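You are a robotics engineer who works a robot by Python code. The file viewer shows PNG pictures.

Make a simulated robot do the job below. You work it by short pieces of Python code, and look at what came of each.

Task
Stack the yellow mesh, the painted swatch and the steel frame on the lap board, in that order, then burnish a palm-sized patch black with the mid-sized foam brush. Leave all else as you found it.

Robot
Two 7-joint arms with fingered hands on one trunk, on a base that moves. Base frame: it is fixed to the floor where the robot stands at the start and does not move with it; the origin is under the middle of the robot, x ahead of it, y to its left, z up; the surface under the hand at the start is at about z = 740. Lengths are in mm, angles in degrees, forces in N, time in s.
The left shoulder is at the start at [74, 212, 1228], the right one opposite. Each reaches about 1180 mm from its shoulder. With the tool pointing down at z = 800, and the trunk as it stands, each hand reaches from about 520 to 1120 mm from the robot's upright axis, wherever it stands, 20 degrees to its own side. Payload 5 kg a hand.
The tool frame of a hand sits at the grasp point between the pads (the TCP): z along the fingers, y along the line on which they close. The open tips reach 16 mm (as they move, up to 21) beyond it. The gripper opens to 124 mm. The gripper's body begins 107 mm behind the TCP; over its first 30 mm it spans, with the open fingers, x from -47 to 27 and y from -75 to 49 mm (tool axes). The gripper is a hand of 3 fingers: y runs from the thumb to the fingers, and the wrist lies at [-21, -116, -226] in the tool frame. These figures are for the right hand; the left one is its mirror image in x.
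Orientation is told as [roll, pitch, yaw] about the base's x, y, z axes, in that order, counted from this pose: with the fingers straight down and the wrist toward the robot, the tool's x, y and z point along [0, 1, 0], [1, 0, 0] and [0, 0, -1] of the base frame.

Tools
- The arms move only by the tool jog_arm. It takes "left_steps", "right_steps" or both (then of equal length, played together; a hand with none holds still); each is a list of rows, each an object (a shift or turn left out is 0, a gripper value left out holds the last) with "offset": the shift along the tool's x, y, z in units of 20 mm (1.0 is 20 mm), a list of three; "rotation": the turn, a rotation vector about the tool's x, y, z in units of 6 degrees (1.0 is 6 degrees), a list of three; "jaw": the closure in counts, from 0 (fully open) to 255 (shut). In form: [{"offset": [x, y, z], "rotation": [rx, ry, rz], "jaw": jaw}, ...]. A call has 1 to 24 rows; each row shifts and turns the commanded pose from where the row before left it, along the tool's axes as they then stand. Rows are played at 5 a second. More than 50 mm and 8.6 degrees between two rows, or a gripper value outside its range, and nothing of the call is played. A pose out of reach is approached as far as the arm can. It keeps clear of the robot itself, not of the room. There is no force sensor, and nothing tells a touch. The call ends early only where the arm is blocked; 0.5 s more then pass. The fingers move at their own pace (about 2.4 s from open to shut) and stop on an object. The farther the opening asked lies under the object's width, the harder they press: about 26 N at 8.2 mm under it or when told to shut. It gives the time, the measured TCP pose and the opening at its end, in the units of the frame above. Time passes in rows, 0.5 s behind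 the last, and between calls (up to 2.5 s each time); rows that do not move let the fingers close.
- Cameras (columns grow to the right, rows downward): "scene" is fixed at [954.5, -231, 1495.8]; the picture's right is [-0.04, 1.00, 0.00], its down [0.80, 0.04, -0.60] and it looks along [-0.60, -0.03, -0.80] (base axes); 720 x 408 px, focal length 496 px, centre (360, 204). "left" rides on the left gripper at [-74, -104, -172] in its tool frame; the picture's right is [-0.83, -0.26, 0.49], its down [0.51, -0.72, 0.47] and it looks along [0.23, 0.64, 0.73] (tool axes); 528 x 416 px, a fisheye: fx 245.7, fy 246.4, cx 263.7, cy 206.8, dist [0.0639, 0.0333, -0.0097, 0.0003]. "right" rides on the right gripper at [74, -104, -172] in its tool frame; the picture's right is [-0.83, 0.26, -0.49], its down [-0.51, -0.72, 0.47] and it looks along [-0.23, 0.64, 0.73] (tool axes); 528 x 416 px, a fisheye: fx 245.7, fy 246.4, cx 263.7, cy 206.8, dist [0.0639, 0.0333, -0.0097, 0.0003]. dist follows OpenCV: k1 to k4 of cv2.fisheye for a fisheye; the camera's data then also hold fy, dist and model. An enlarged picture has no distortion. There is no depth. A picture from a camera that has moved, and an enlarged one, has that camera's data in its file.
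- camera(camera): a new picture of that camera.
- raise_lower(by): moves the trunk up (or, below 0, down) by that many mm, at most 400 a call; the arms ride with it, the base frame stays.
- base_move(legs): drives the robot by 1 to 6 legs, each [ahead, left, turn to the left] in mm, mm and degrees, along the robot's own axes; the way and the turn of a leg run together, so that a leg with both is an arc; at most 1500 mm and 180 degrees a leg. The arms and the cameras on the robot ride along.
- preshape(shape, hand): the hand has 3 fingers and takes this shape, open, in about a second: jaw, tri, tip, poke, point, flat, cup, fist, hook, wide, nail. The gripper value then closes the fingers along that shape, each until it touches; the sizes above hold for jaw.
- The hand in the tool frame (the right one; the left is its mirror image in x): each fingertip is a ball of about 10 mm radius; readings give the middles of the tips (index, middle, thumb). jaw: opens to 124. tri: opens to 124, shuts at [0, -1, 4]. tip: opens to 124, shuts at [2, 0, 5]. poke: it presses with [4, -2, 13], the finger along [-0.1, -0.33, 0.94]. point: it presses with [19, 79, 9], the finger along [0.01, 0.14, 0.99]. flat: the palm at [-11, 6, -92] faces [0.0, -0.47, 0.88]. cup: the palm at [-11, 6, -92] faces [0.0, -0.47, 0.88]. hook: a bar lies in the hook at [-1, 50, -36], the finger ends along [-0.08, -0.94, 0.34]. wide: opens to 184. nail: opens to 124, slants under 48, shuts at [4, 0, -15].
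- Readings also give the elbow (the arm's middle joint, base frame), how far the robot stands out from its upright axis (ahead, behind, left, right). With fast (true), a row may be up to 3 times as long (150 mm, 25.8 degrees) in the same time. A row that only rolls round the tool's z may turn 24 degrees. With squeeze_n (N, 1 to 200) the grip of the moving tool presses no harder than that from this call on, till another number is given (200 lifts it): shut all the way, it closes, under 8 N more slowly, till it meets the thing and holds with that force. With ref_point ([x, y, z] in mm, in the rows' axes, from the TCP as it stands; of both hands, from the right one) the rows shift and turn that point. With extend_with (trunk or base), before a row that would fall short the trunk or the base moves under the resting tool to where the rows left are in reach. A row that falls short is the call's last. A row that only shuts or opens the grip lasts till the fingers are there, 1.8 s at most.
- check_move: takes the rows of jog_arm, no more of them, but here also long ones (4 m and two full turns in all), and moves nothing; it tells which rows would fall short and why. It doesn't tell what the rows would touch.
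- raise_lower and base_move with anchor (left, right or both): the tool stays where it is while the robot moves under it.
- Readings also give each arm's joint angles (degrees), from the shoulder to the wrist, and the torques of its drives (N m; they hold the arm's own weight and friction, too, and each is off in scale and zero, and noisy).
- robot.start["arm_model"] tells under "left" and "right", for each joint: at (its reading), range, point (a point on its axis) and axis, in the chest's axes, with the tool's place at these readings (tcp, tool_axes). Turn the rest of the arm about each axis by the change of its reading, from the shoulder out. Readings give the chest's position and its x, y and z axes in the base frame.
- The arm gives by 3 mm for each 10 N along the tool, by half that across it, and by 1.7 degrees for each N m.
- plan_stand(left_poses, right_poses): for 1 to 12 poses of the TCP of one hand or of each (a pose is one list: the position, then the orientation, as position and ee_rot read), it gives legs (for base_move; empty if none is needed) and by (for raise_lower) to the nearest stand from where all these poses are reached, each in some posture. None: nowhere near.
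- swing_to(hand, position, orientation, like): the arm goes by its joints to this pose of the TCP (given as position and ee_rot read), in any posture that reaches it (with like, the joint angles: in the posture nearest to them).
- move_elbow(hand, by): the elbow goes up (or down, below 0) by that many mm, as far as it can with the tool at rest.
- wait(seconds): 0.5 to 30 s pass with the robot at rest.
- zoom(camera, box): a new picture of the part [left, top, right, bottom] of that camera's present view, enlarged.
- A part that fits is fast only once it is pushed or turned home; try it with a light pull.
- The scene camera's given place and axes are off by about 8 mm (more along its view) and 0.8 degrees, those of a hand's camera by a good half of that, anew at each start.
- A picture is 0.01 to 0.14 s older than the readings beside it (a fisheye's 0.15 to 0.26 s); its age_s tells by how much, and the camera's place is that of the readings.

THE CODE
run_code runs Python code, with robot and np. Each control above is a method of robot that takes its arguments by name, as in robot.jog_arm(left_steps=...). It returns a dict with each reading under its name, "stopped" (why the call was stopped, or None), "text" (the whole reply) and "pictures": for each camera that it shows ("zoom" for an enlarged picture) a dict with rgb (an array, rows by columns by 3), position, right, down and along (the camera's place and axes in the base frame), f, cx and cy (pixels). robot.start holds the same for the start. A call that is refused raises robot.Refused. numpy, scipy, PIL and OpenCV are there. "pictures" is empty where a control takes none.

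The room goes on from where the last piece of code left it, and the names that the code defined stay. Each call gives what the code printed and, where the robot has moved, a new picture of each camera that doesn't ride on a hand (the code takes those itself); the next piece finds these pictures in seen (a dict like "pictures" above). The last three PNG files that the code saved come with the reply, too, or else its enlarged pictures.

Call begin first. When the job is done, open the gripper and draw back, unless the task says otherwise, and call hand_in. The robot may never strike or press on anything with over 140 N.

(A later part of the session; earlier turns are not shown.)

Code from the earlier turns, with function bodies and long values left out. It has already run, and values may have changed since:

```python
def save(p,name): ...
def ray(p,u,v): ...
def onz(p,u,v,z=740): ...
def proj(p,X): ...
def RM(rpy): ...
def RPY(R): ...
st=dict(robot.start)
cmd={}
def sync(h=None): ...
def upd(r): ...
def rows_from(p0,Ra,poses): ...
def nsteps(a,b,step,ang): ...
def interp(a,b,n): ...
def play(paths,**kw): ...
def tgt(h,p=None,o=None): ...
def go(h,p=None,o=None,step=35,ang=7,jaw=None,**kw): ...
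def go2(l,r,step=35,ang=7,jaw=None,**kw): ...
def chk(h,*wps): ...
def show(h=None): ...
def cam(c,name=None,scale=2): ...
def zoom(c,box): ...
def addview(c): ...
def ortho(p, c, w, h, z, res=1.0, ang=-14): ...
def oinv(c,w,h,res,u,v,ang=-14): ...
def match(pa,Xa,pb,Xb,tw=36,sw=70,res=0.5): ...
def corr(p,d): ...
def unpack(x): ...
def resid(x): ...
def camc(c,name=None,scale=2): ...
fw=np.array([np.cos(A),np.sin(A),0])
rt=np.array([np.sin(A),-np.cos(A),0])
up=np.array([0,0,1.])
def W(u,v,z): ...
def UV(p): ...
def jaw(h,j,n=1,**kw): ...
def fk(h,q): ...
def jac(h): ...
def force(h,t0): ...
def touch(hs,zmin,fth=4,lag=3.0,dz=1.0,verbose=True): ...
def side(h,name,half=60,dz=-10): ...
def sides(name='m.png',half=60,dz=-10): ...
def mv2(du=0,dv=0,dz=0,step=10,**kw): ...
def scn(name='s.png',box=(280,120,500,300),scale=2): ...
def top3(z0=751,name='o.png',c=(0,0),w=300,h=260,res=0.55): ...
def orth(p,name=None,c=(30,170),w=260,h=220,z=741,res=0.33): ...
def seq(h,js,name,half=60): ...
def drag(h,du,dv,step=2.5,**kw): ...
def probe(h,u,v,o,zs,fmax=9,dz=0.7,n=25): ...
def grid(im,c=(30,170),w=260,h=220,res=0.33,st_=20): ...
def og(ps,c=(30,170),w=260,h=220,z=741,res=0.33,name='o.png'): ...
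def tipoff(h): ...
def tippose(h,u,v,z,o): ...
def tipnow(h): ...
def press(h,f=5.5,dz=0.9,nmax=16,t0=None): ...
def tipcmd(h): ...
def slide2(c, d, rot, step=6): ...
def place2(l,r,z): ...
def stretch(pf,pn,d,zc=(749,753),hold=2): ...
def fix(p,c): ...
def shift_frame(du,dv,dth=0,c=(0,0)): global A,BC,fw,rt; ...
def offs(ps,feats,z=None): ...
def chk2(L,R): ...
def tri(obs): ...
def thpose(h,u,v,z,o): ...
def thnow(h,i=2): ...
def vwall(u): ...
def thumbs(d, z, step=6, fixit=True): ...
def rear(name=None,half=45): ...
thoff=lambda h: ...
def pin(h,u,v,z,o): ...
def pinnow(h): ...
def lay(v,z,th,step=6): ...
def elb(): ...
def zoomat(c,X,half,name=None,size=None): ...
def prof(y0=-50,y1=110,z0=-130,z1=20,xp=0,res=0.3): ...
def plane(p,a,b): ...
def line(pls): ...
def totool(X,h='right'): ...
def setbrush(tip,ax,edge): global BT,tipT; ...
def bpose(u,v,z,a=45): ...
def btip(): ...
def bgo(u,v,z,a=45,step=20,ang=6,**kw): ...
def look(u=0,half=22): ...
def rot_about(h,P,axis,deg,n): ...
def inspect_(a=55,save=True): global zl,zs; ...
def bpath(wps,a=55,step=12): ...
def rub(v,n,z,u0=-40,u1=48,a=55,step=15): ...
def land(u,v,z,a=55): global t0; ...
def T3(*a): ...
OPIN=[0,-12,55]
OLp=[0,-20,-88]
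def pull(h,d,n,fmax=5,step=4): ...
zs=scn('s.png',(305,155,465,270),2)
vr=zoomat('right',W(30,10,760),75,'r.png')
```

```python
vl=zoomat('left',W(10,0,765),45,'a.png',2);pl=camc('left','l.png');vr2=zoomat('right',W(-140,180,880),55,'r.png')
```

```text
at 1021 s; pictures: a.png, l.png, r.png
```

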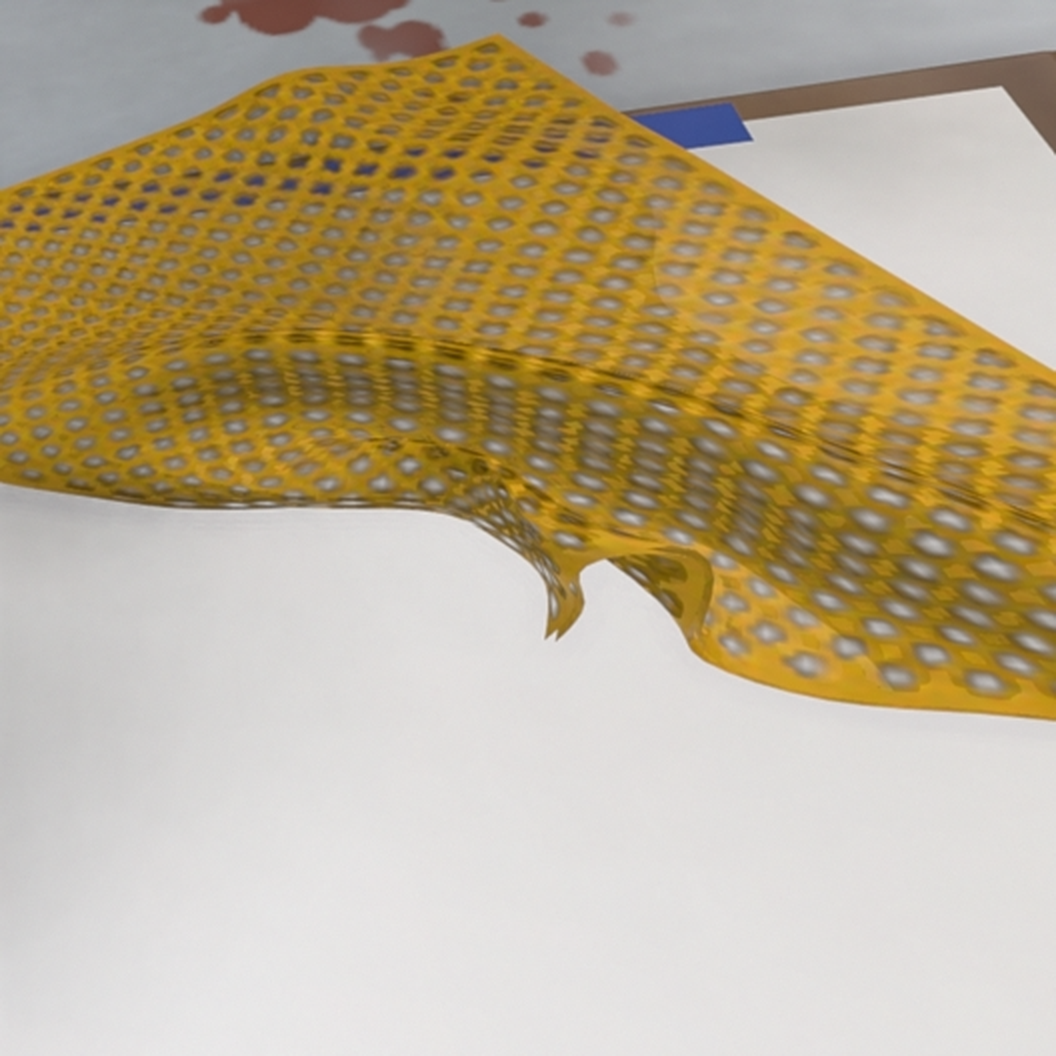

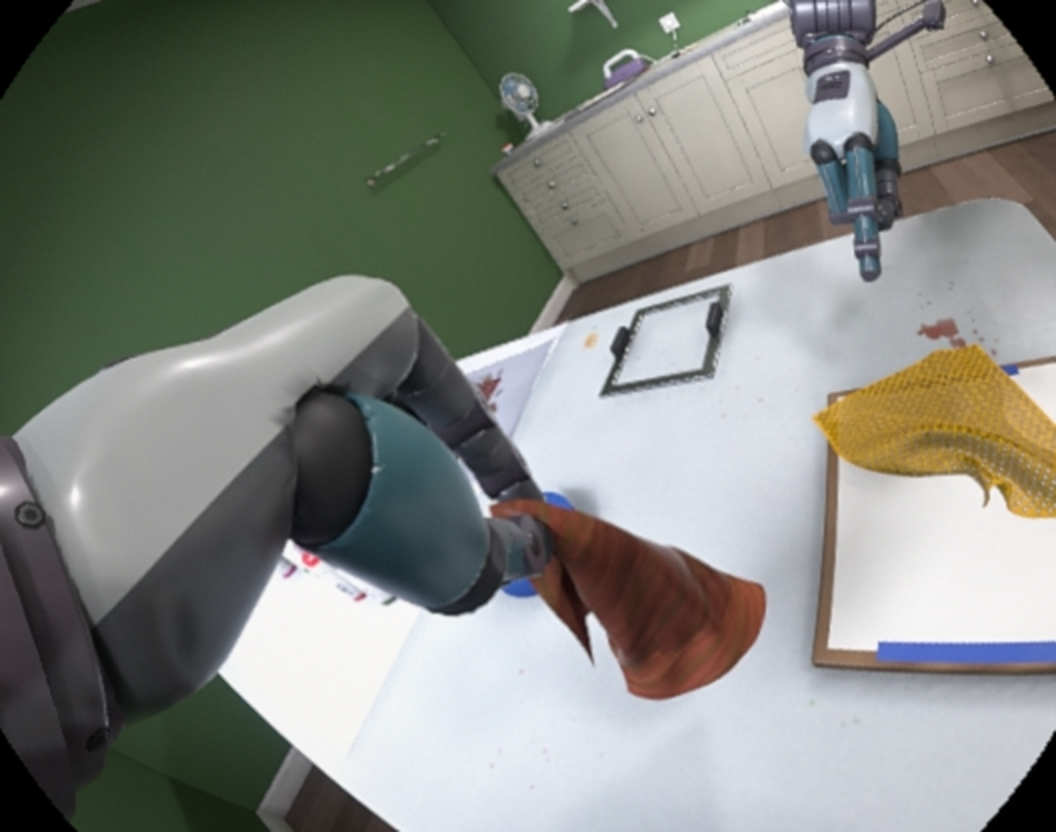

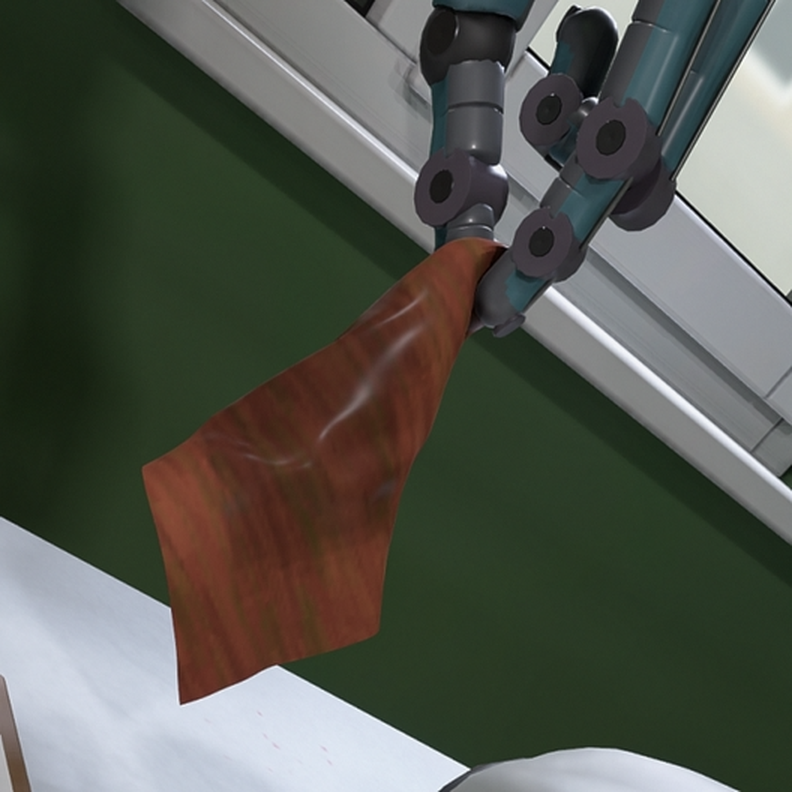

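```python
T3((zs,(816,351),2),(vl,(555,638),2));T3((zs,(829,258),2),(vl,(700,552),2),(vr,(362,290),1.5));T3((zs,(848,306),2),(vl,(700,655),2));T3((zs,(722,343),2),(vl,(440,510),2))
go('right',W(150,-40,850),[0,-10,10],step=30)
r=upd(robot.preshape(shape='tip',hand='right'));jaw('right',188,3);print(st['right_width'])
ORp=[0,-10,0]
print(chk('right',pin('right',-8,-20,810,ORp),pin('right',-8,-20,765,ORp),pin('right',-60,45,800,ORp),pin('right',-85,68,770,ORp)))
go('right',*pin('right',-8,-20,830,ORp),step=25);go('right',*pin('right',-8,-20,795,ORp),step=12)
vl=zoomat('left',W(0,-10,775),40,'a.png');vr=zoomat('right',W(-5,-15,770),60,'r.png')
```

```text
[-15.2  -8.9 754.6] [2.0, 2.0]
[-13.4 -22.6 776.2] [2.1, 3.1, 2.0]
[-20.3 -23.2 758.2] [1.9, 1.9]
[  8.2   0.2 760.8] [1.9, 1.9]
31.2
every row is in reach
right fingertips at the last pose, as now bent (base frame): [[504.0, -139.0, 775.0], [464.0, -153.0, 830.0], [452.0, -140.0, 767.0]]
at 1030 s; pictures: scene, a.png, r.png
```

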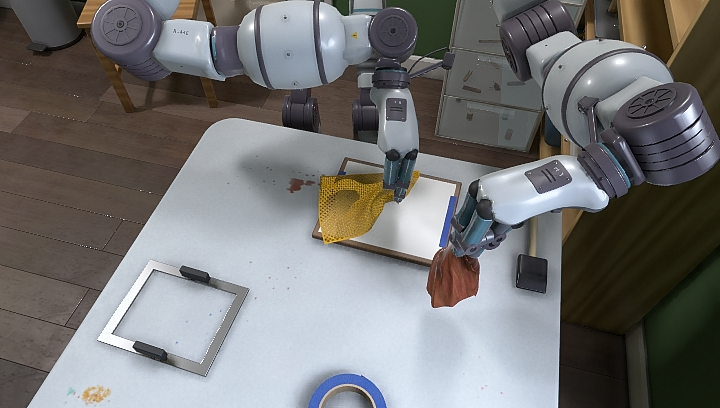

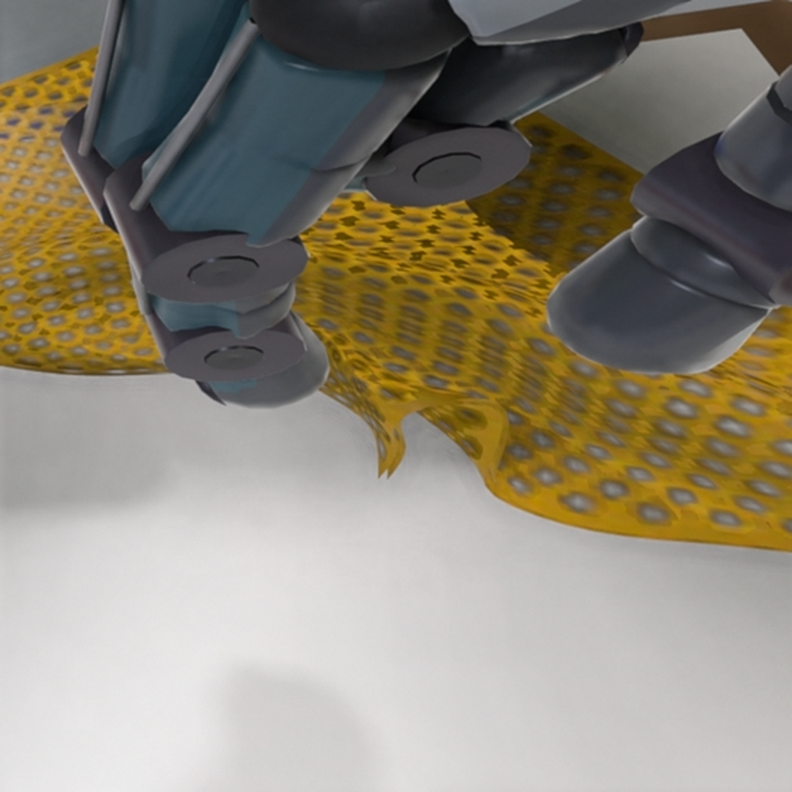

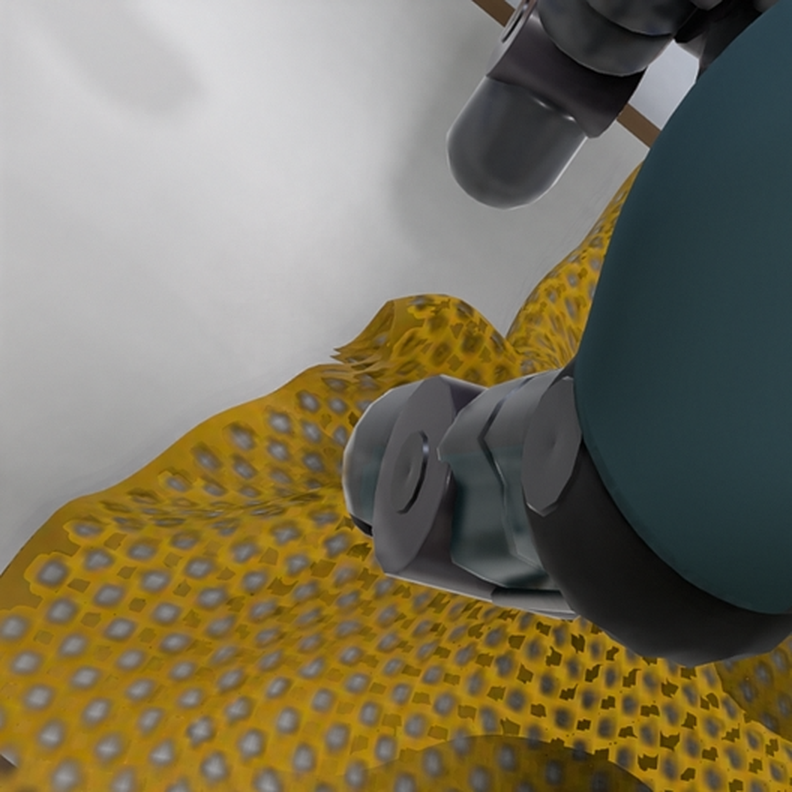

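```python
jaw('right',198,2)
go('right',*pin('right',-8,-16,769,ORp),step=7)
z0=zoomat('left',W(-5,-15,768),32,'a0.png')
for j in (220,238,255): jaw('right',j,2,squeeze_n=10);print(j,st['right_width'])
z1=zoomat('left',W(-5,-15,768),32,'a1.png')
go('right',*pin('right',-25,5,795,ORp),step=6);print(st['right_width'],st['left_width'])
vl=zoomat('left',W(0,0,775),60,'a.png')
```

```text
220 15.4
238 7.0
255 7.4
7.4 3.8
at 1036 s; pictures: scene, a0.png, a1.png, a.png
```

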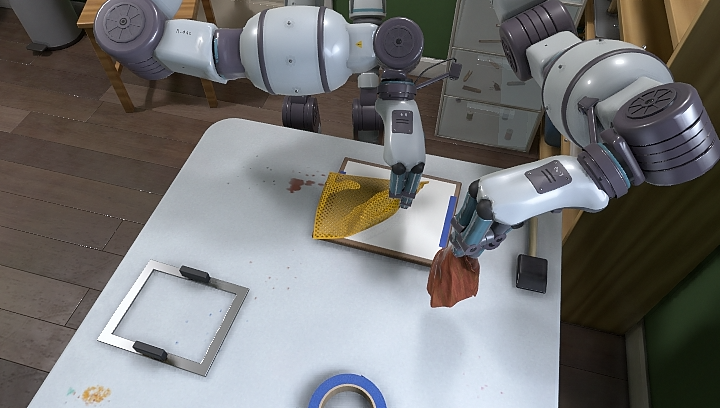

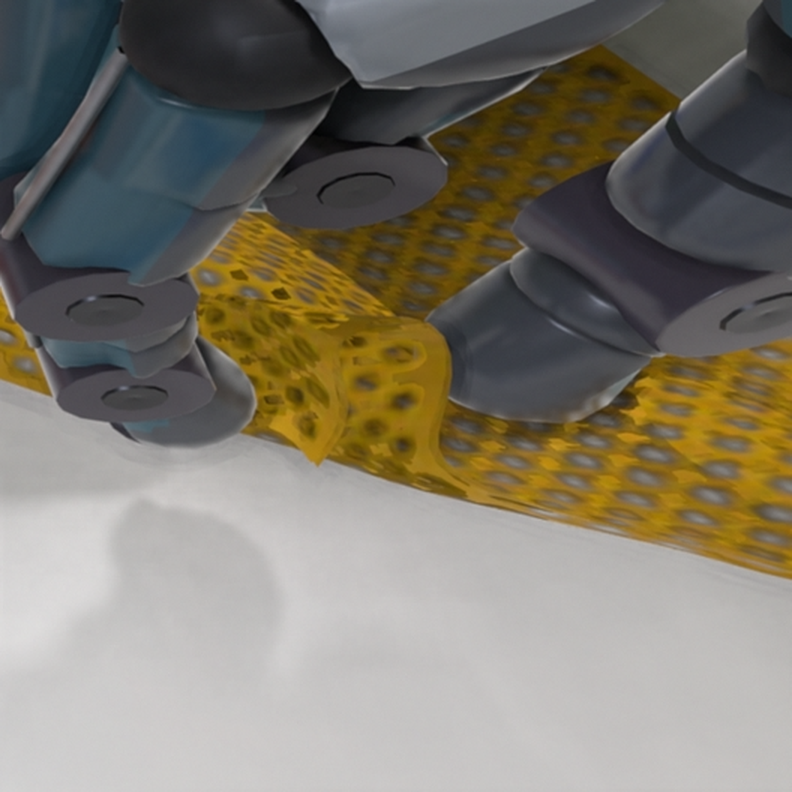

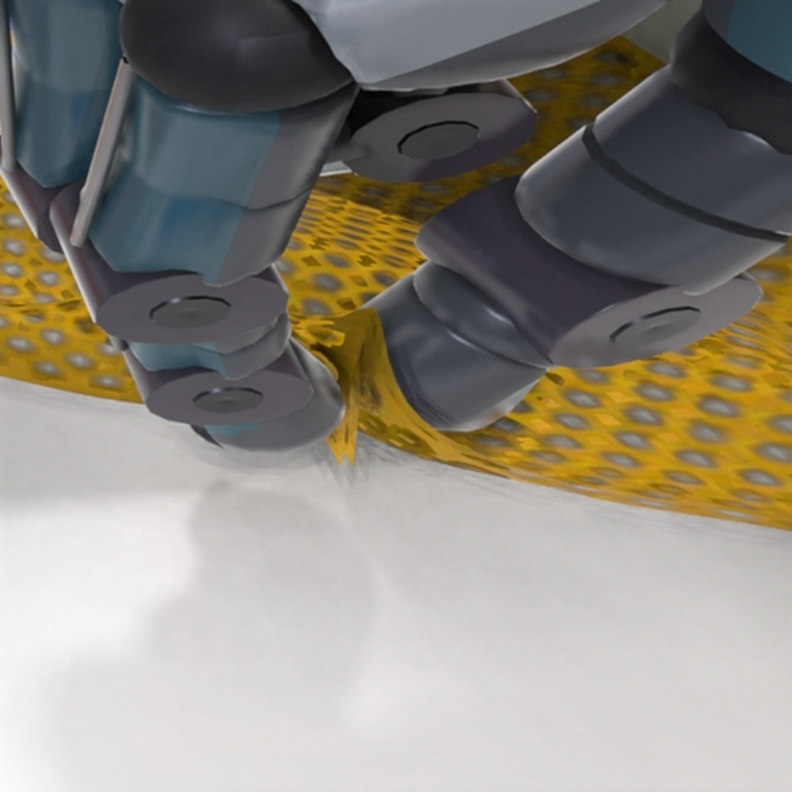

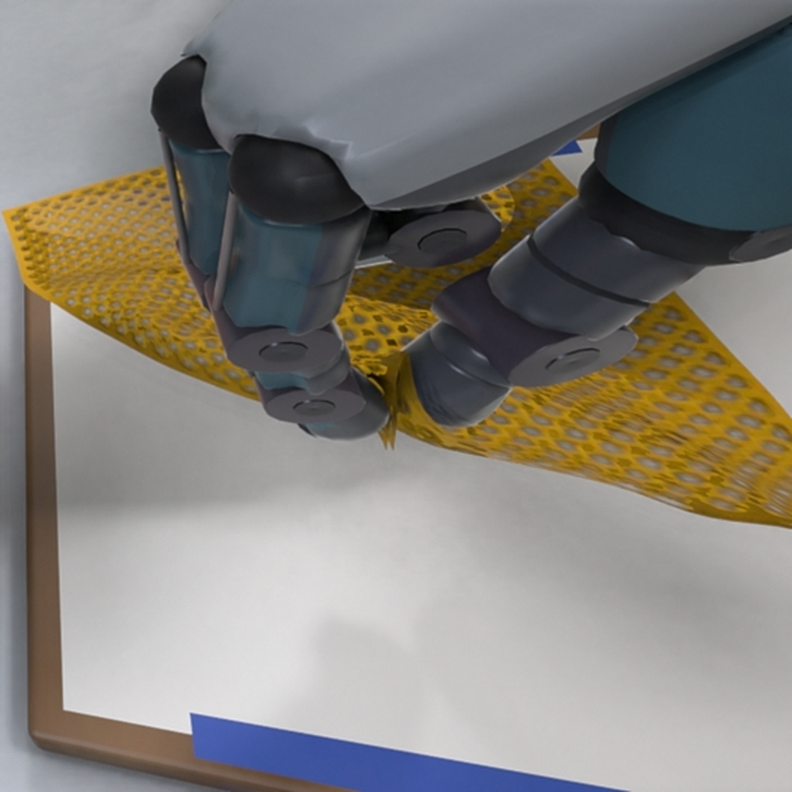

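```python
go('left',*pin('left',-160,235,965,[0,-20,-70]),step=20);elb()
go('right',*pin('right',-70,25,790,ORp),step=8)
go('right',*pin('right',-100,30,778,ORp),step=6)
zs=scn('s.png',(305,155,465,270),2);vl=zoomat('left',W(0,0,765),65,'a.png');print(st['right_width'])
```

```text
L elbow [194.7, 33.5, 1009.0] out y 168 R elbow [221.2, -647.1, 988.3]
7.4
at 1041 s; pictures: scene, s.png, a.png
```

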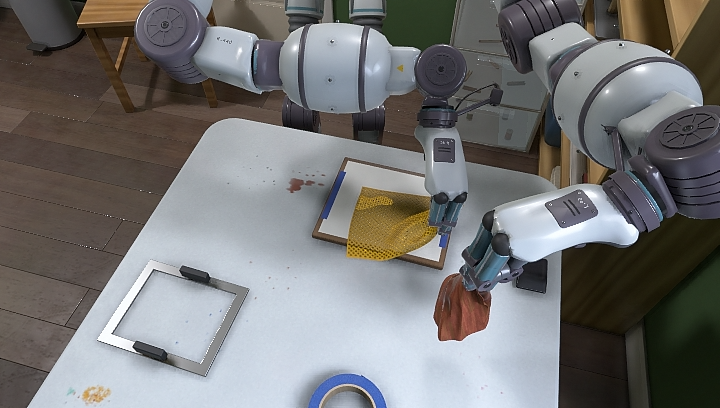

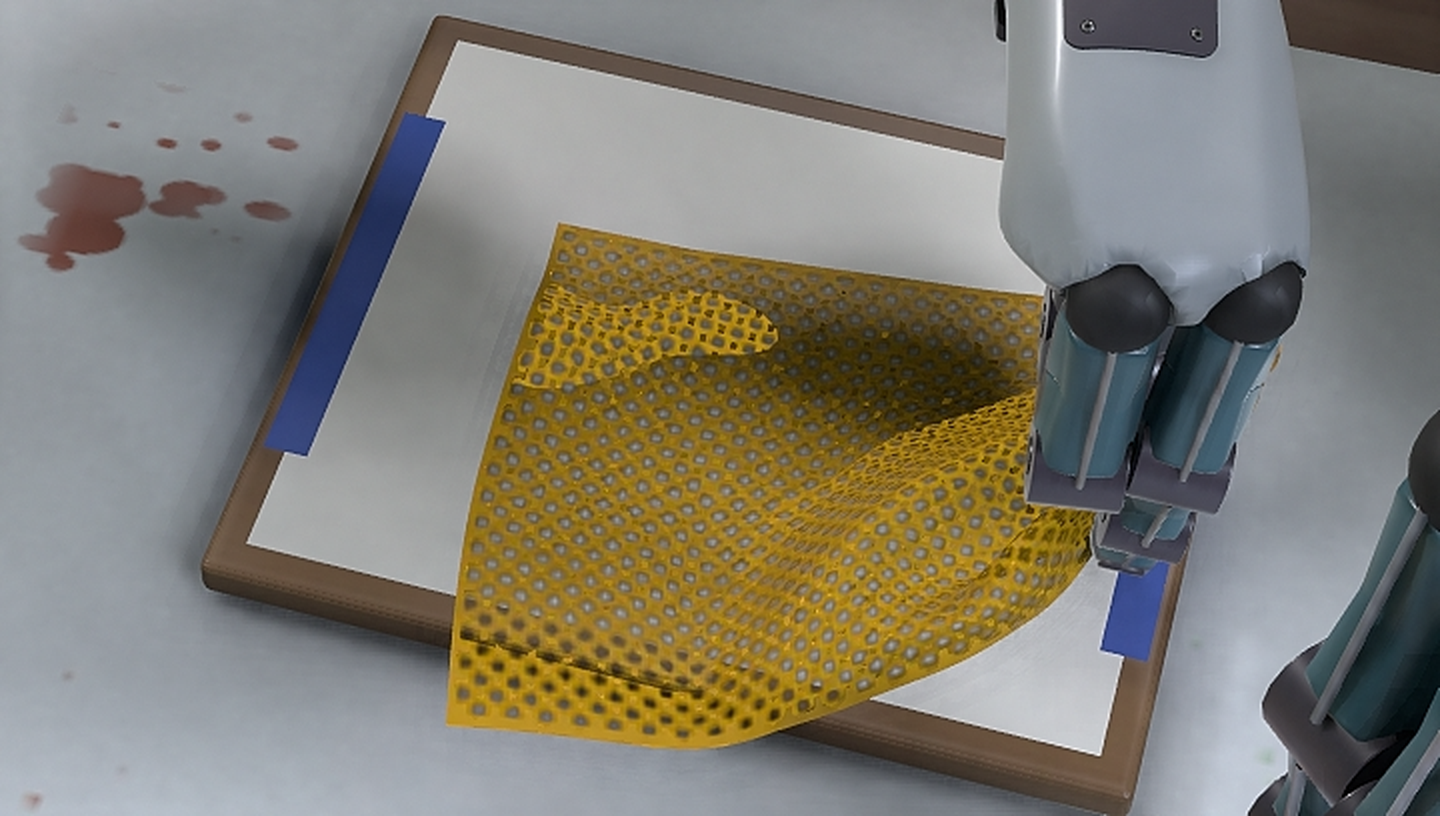

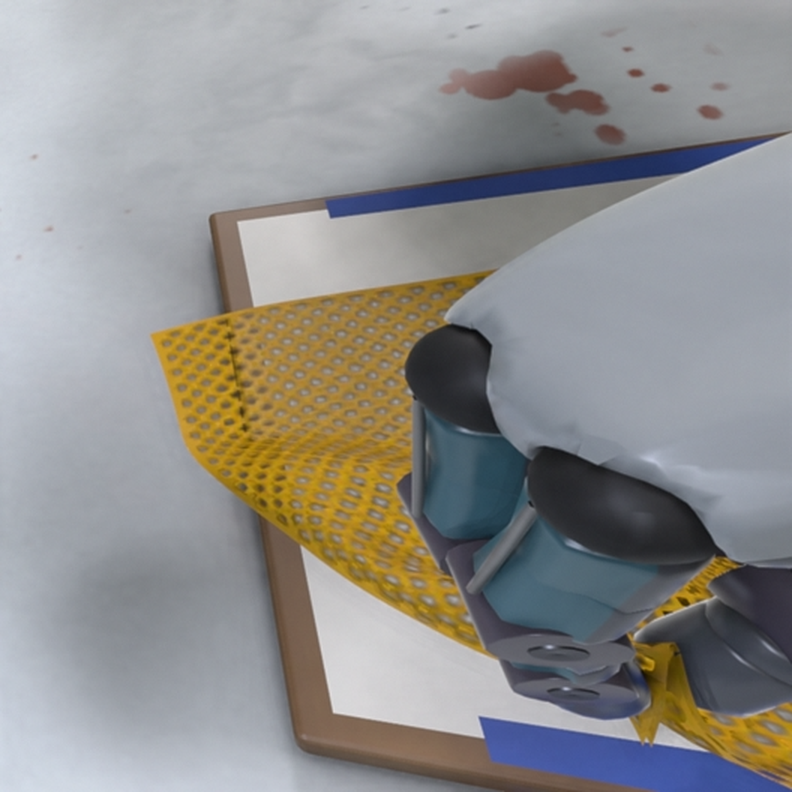

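```python
go('right',*pin('right',-85,0,790,ORp),step=6)
go('right',*pin('right',-75,-15,790,ORp),step=6)
for j in (225,190,150,110): jaw('right',j,2)
go('right',*pin('right',-70,-20,850,ORp),step=12)
go('right',*pin('right',60,-120,880,ORp),step=30)
zs=scn('s.png',(305,155,465,270),2);vl=zoomat('left',W(-20,20,765),65,'a.png');vr=zoomat('right',W(-20,20,760),70,'r.png')
```

```text
at 1053 s; pictures: scene, s.png, a.png, r.png
```

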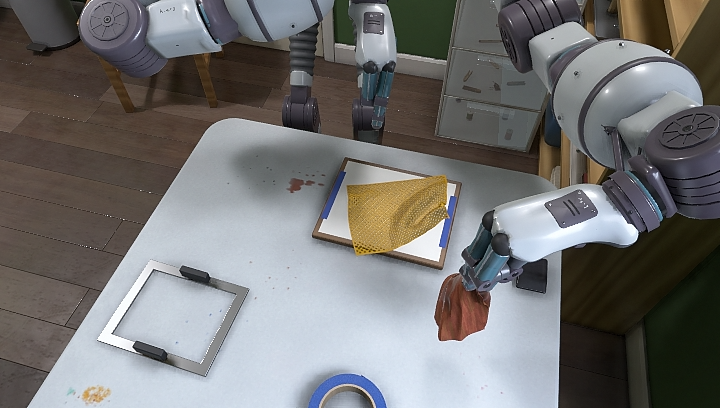

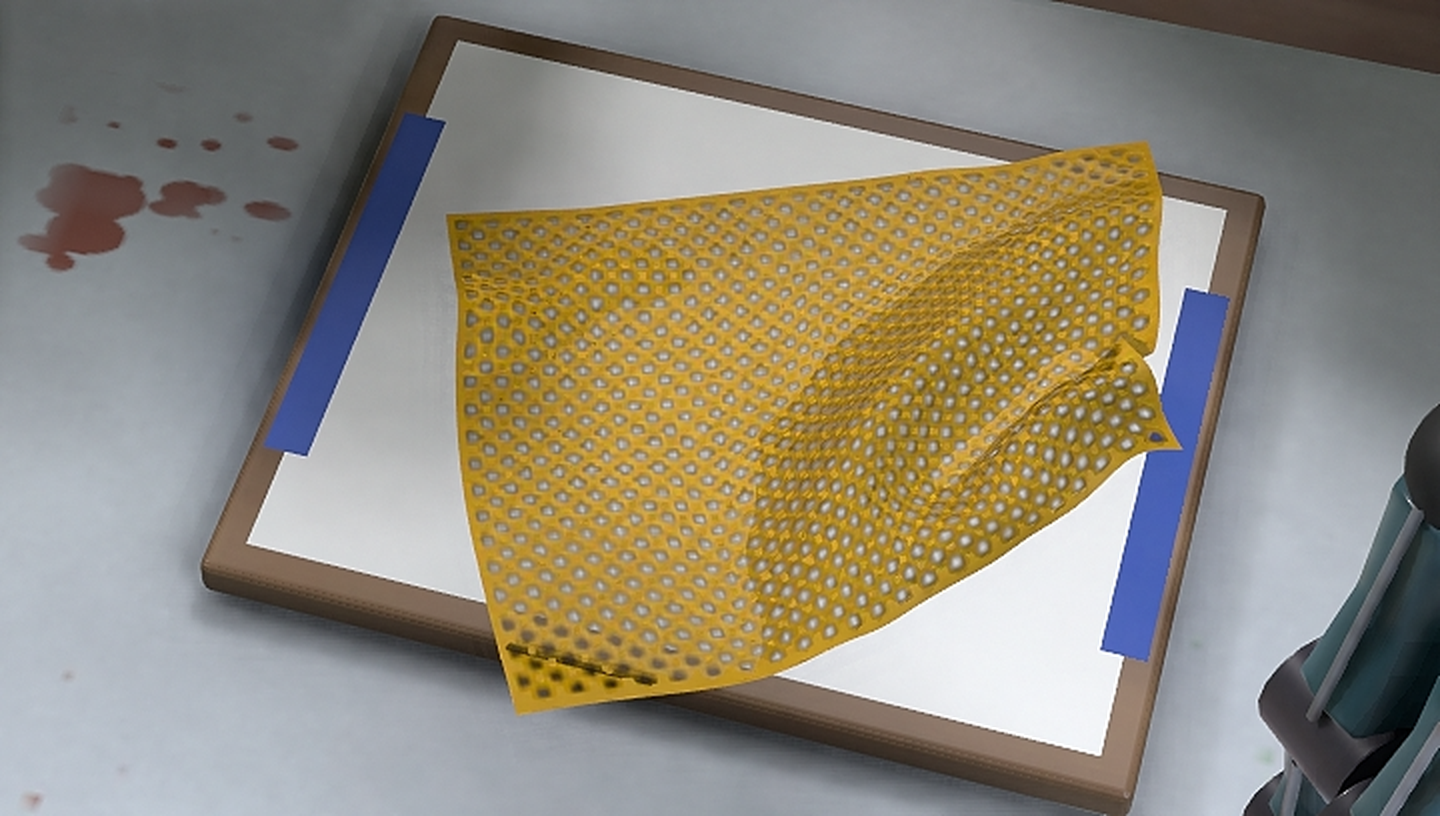

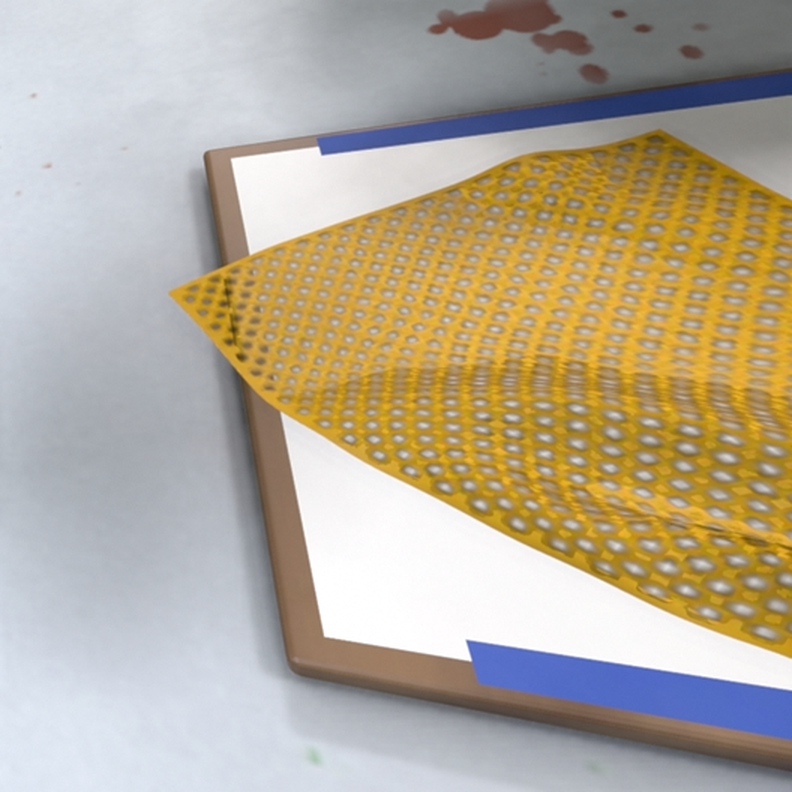

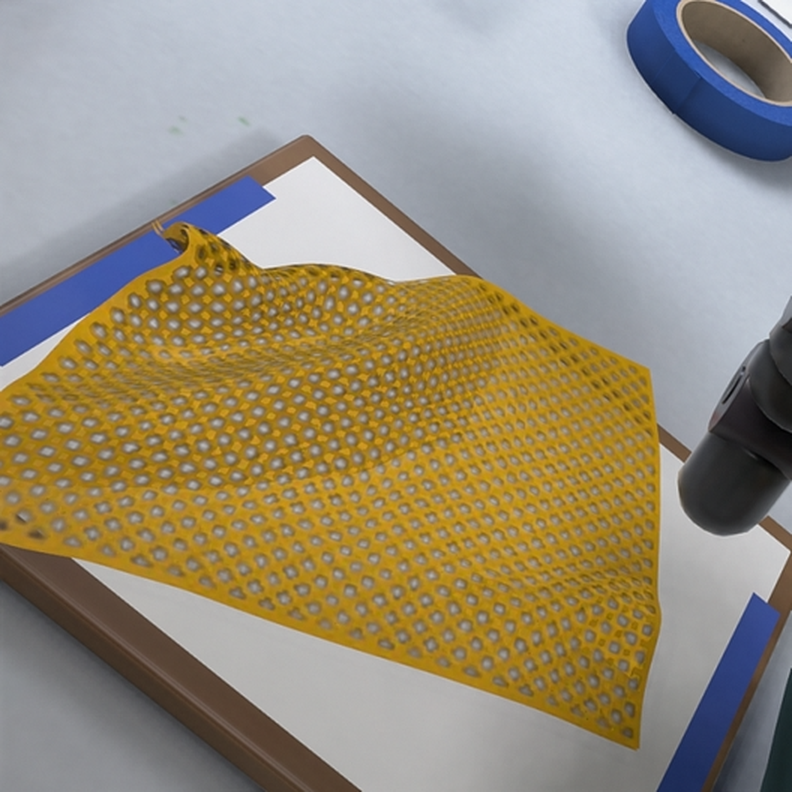

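```python
Ol2=[0,-20,-70]
wp=[(-30,190,950),(-30,190,905),(-60,225,850),(-95,260,800),(-115,280,768)]
print(chk('left',*[pin('left',*w,Ol2) for w in wp]))
for i,w in enumerate(wp):
    go('left',*pin('left',*w,Ol2),step=14)
    if i in(1,3): zoomat('right',W(-50,200,800),75,f'r{i}.png')
elb();zs=cam('scene','s.png',2)
```

```text
every row is in reach
left fingertips at the last pose, as now bent (base frame): [[691.0, -170.0, 771.0], [694.0, -128.0, 838.0], [689.0, -151.0, 767.0]]
L elbow [208.9, -29.5, 989.6] out y 111 R elbow [218.1, -673.8, 988.0]
at 1063 s; pictures: scene, r1.png, r3.png, s.png
```

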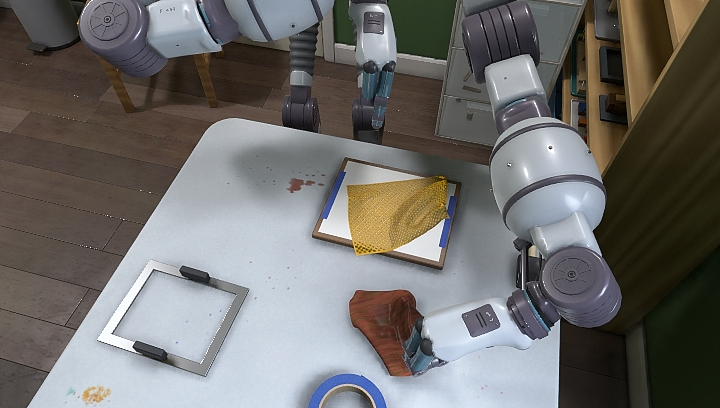

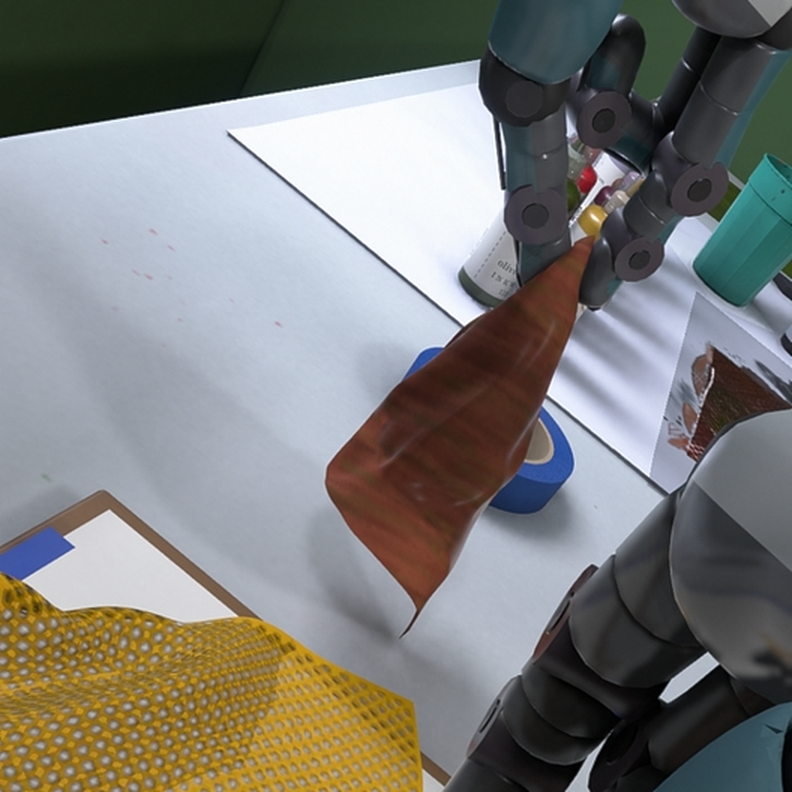

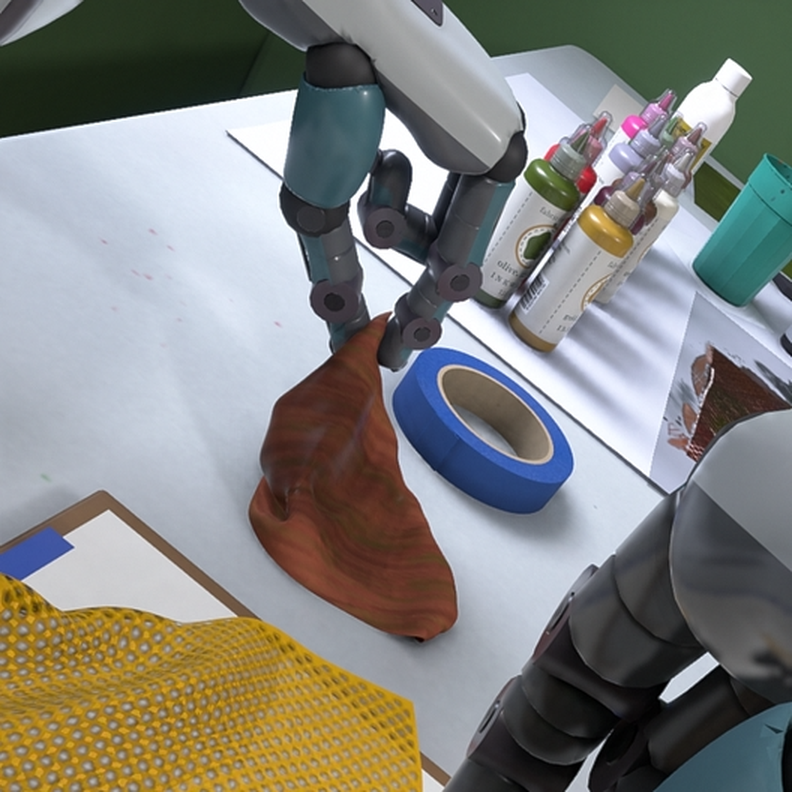

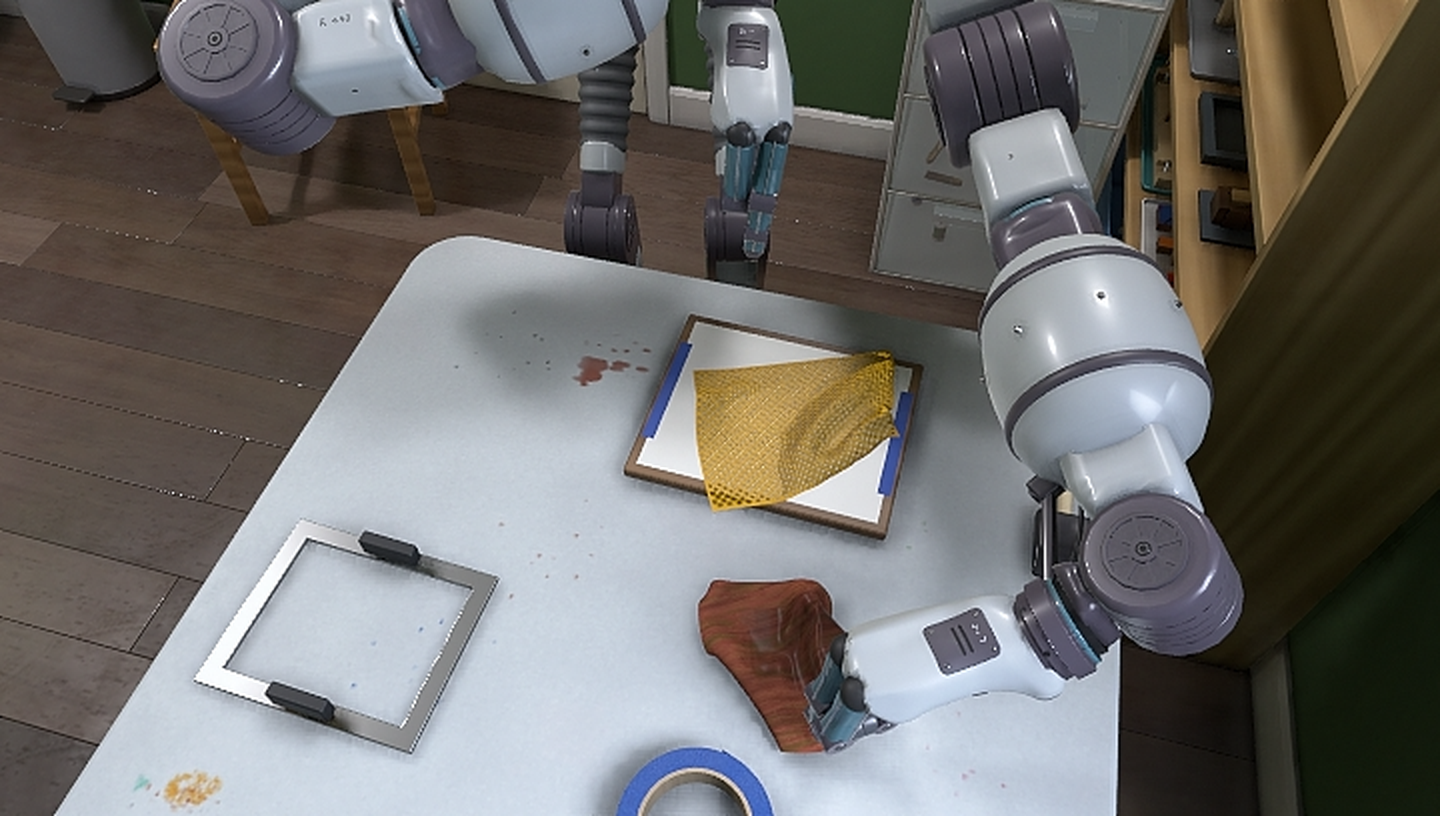

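```python
print(chk('left',pin('left',-175,285,765,[0,-20,-40])))
go('left',*pin('left',-175,285,765,[0,-20,-40]),step=8,ang=4);elb()
for j in (230,200,180): jaw('left',j,2)
go('left',*pin('left',-175,285,830,[0,-20,-40]),step=12)
go('left',*pin('left',-170,130,870,[0,-10,-40]),step=30);elb()
zs=cam('scene','s.png',2);vl=zoomat('left',W(-110,230,750),70,'a.png')
```

```text
every row is in reach
left fingertips at the last pose, as now bent (base frame): [[715.0, -112.0, 768.0], [697.0, -74.0, 835.0], [704.0, -97.0, 764.0]]
L elbow [137.5, -0.1, 914.4] out y 128 R elbow [218.1, -673.8, 988.0]
L elbow [52.7, 97.2, 896.3] out y 178 R elbow [214.5, -674.9, 986.7]
at 1074 s; pictures: scene, s.png, a.png
```

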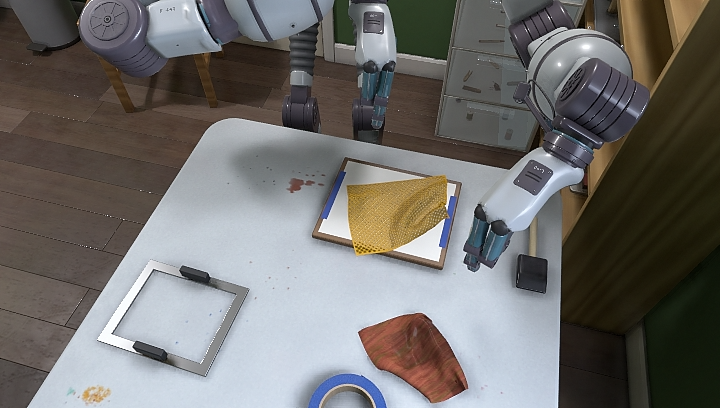

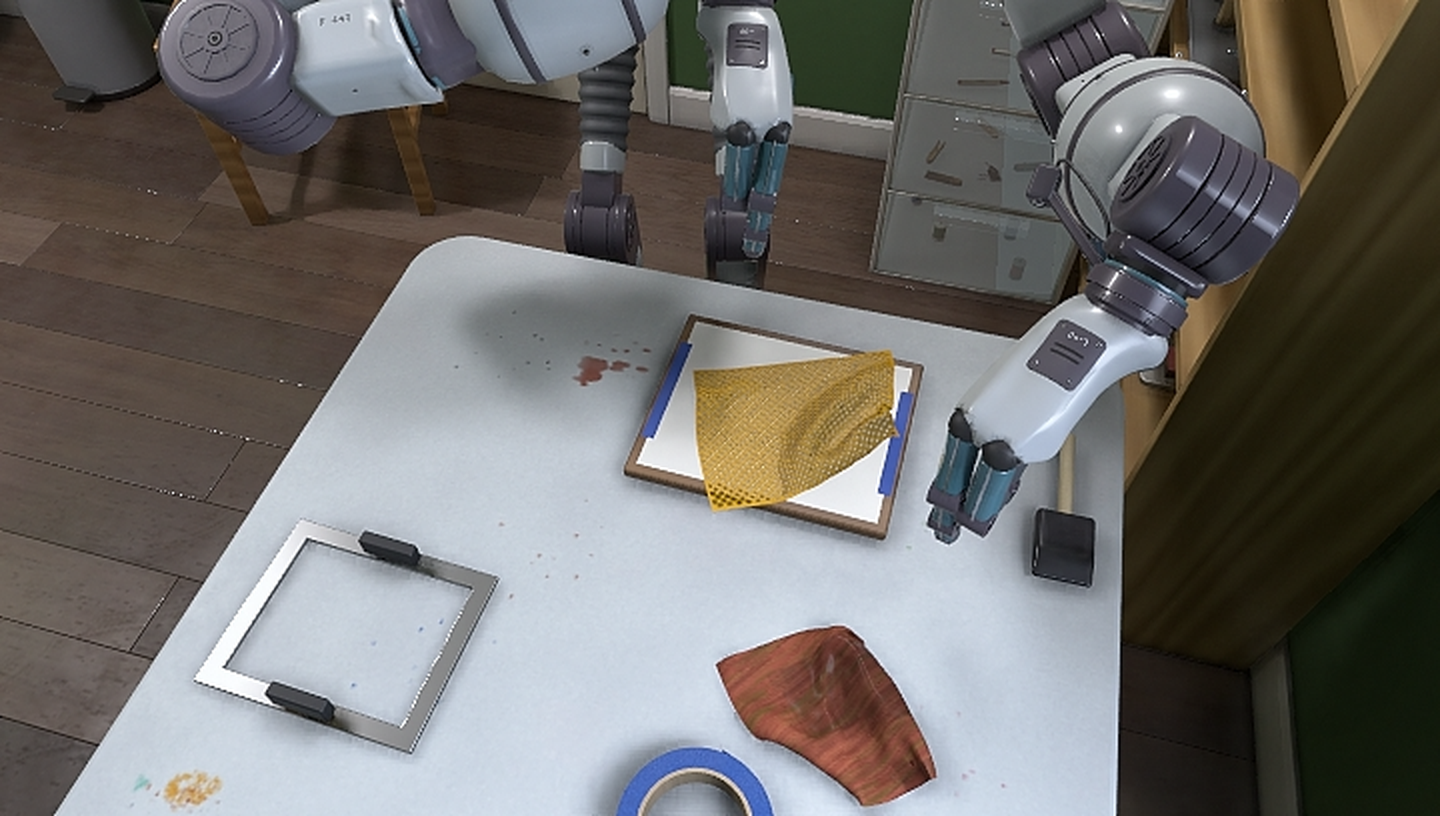

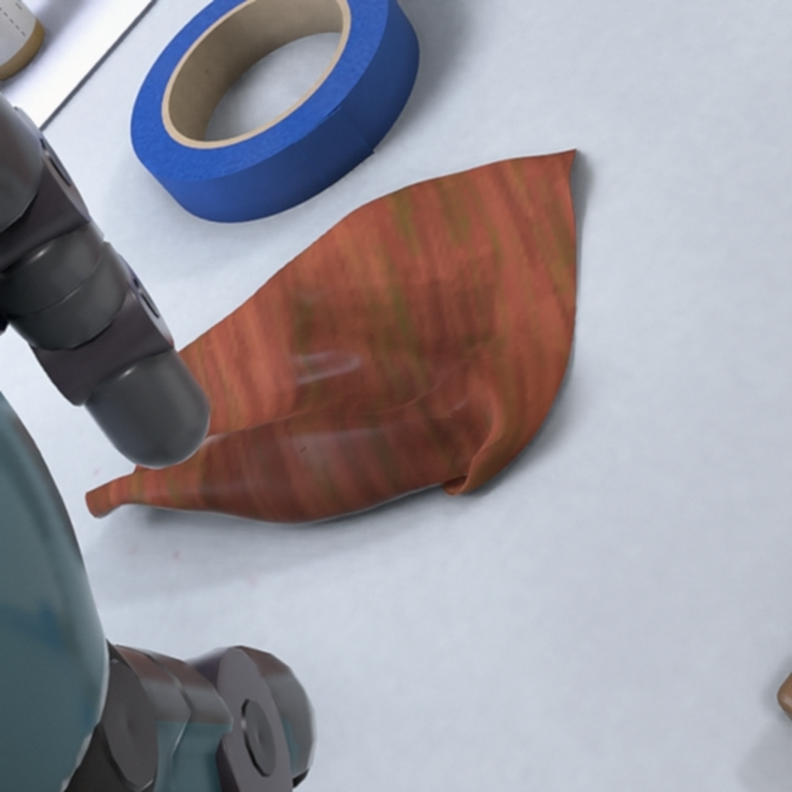

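```python
upd(robot.preshape(shape='point',hand='left'));upd(robot.preshape(shape='point',hand='right'))
jaw(['left','right'],0,1)
zs=scn('s.png',(305,150,475,280),2);vl=zoomat('left',W(-40,0,755),75,'a.png')
og([zs,vl],c=(0,0),w=270,h=280,z=754,res=0.35)
```

```text
at 1078 s; pictures: scene, s.png, a.png, o.png
```

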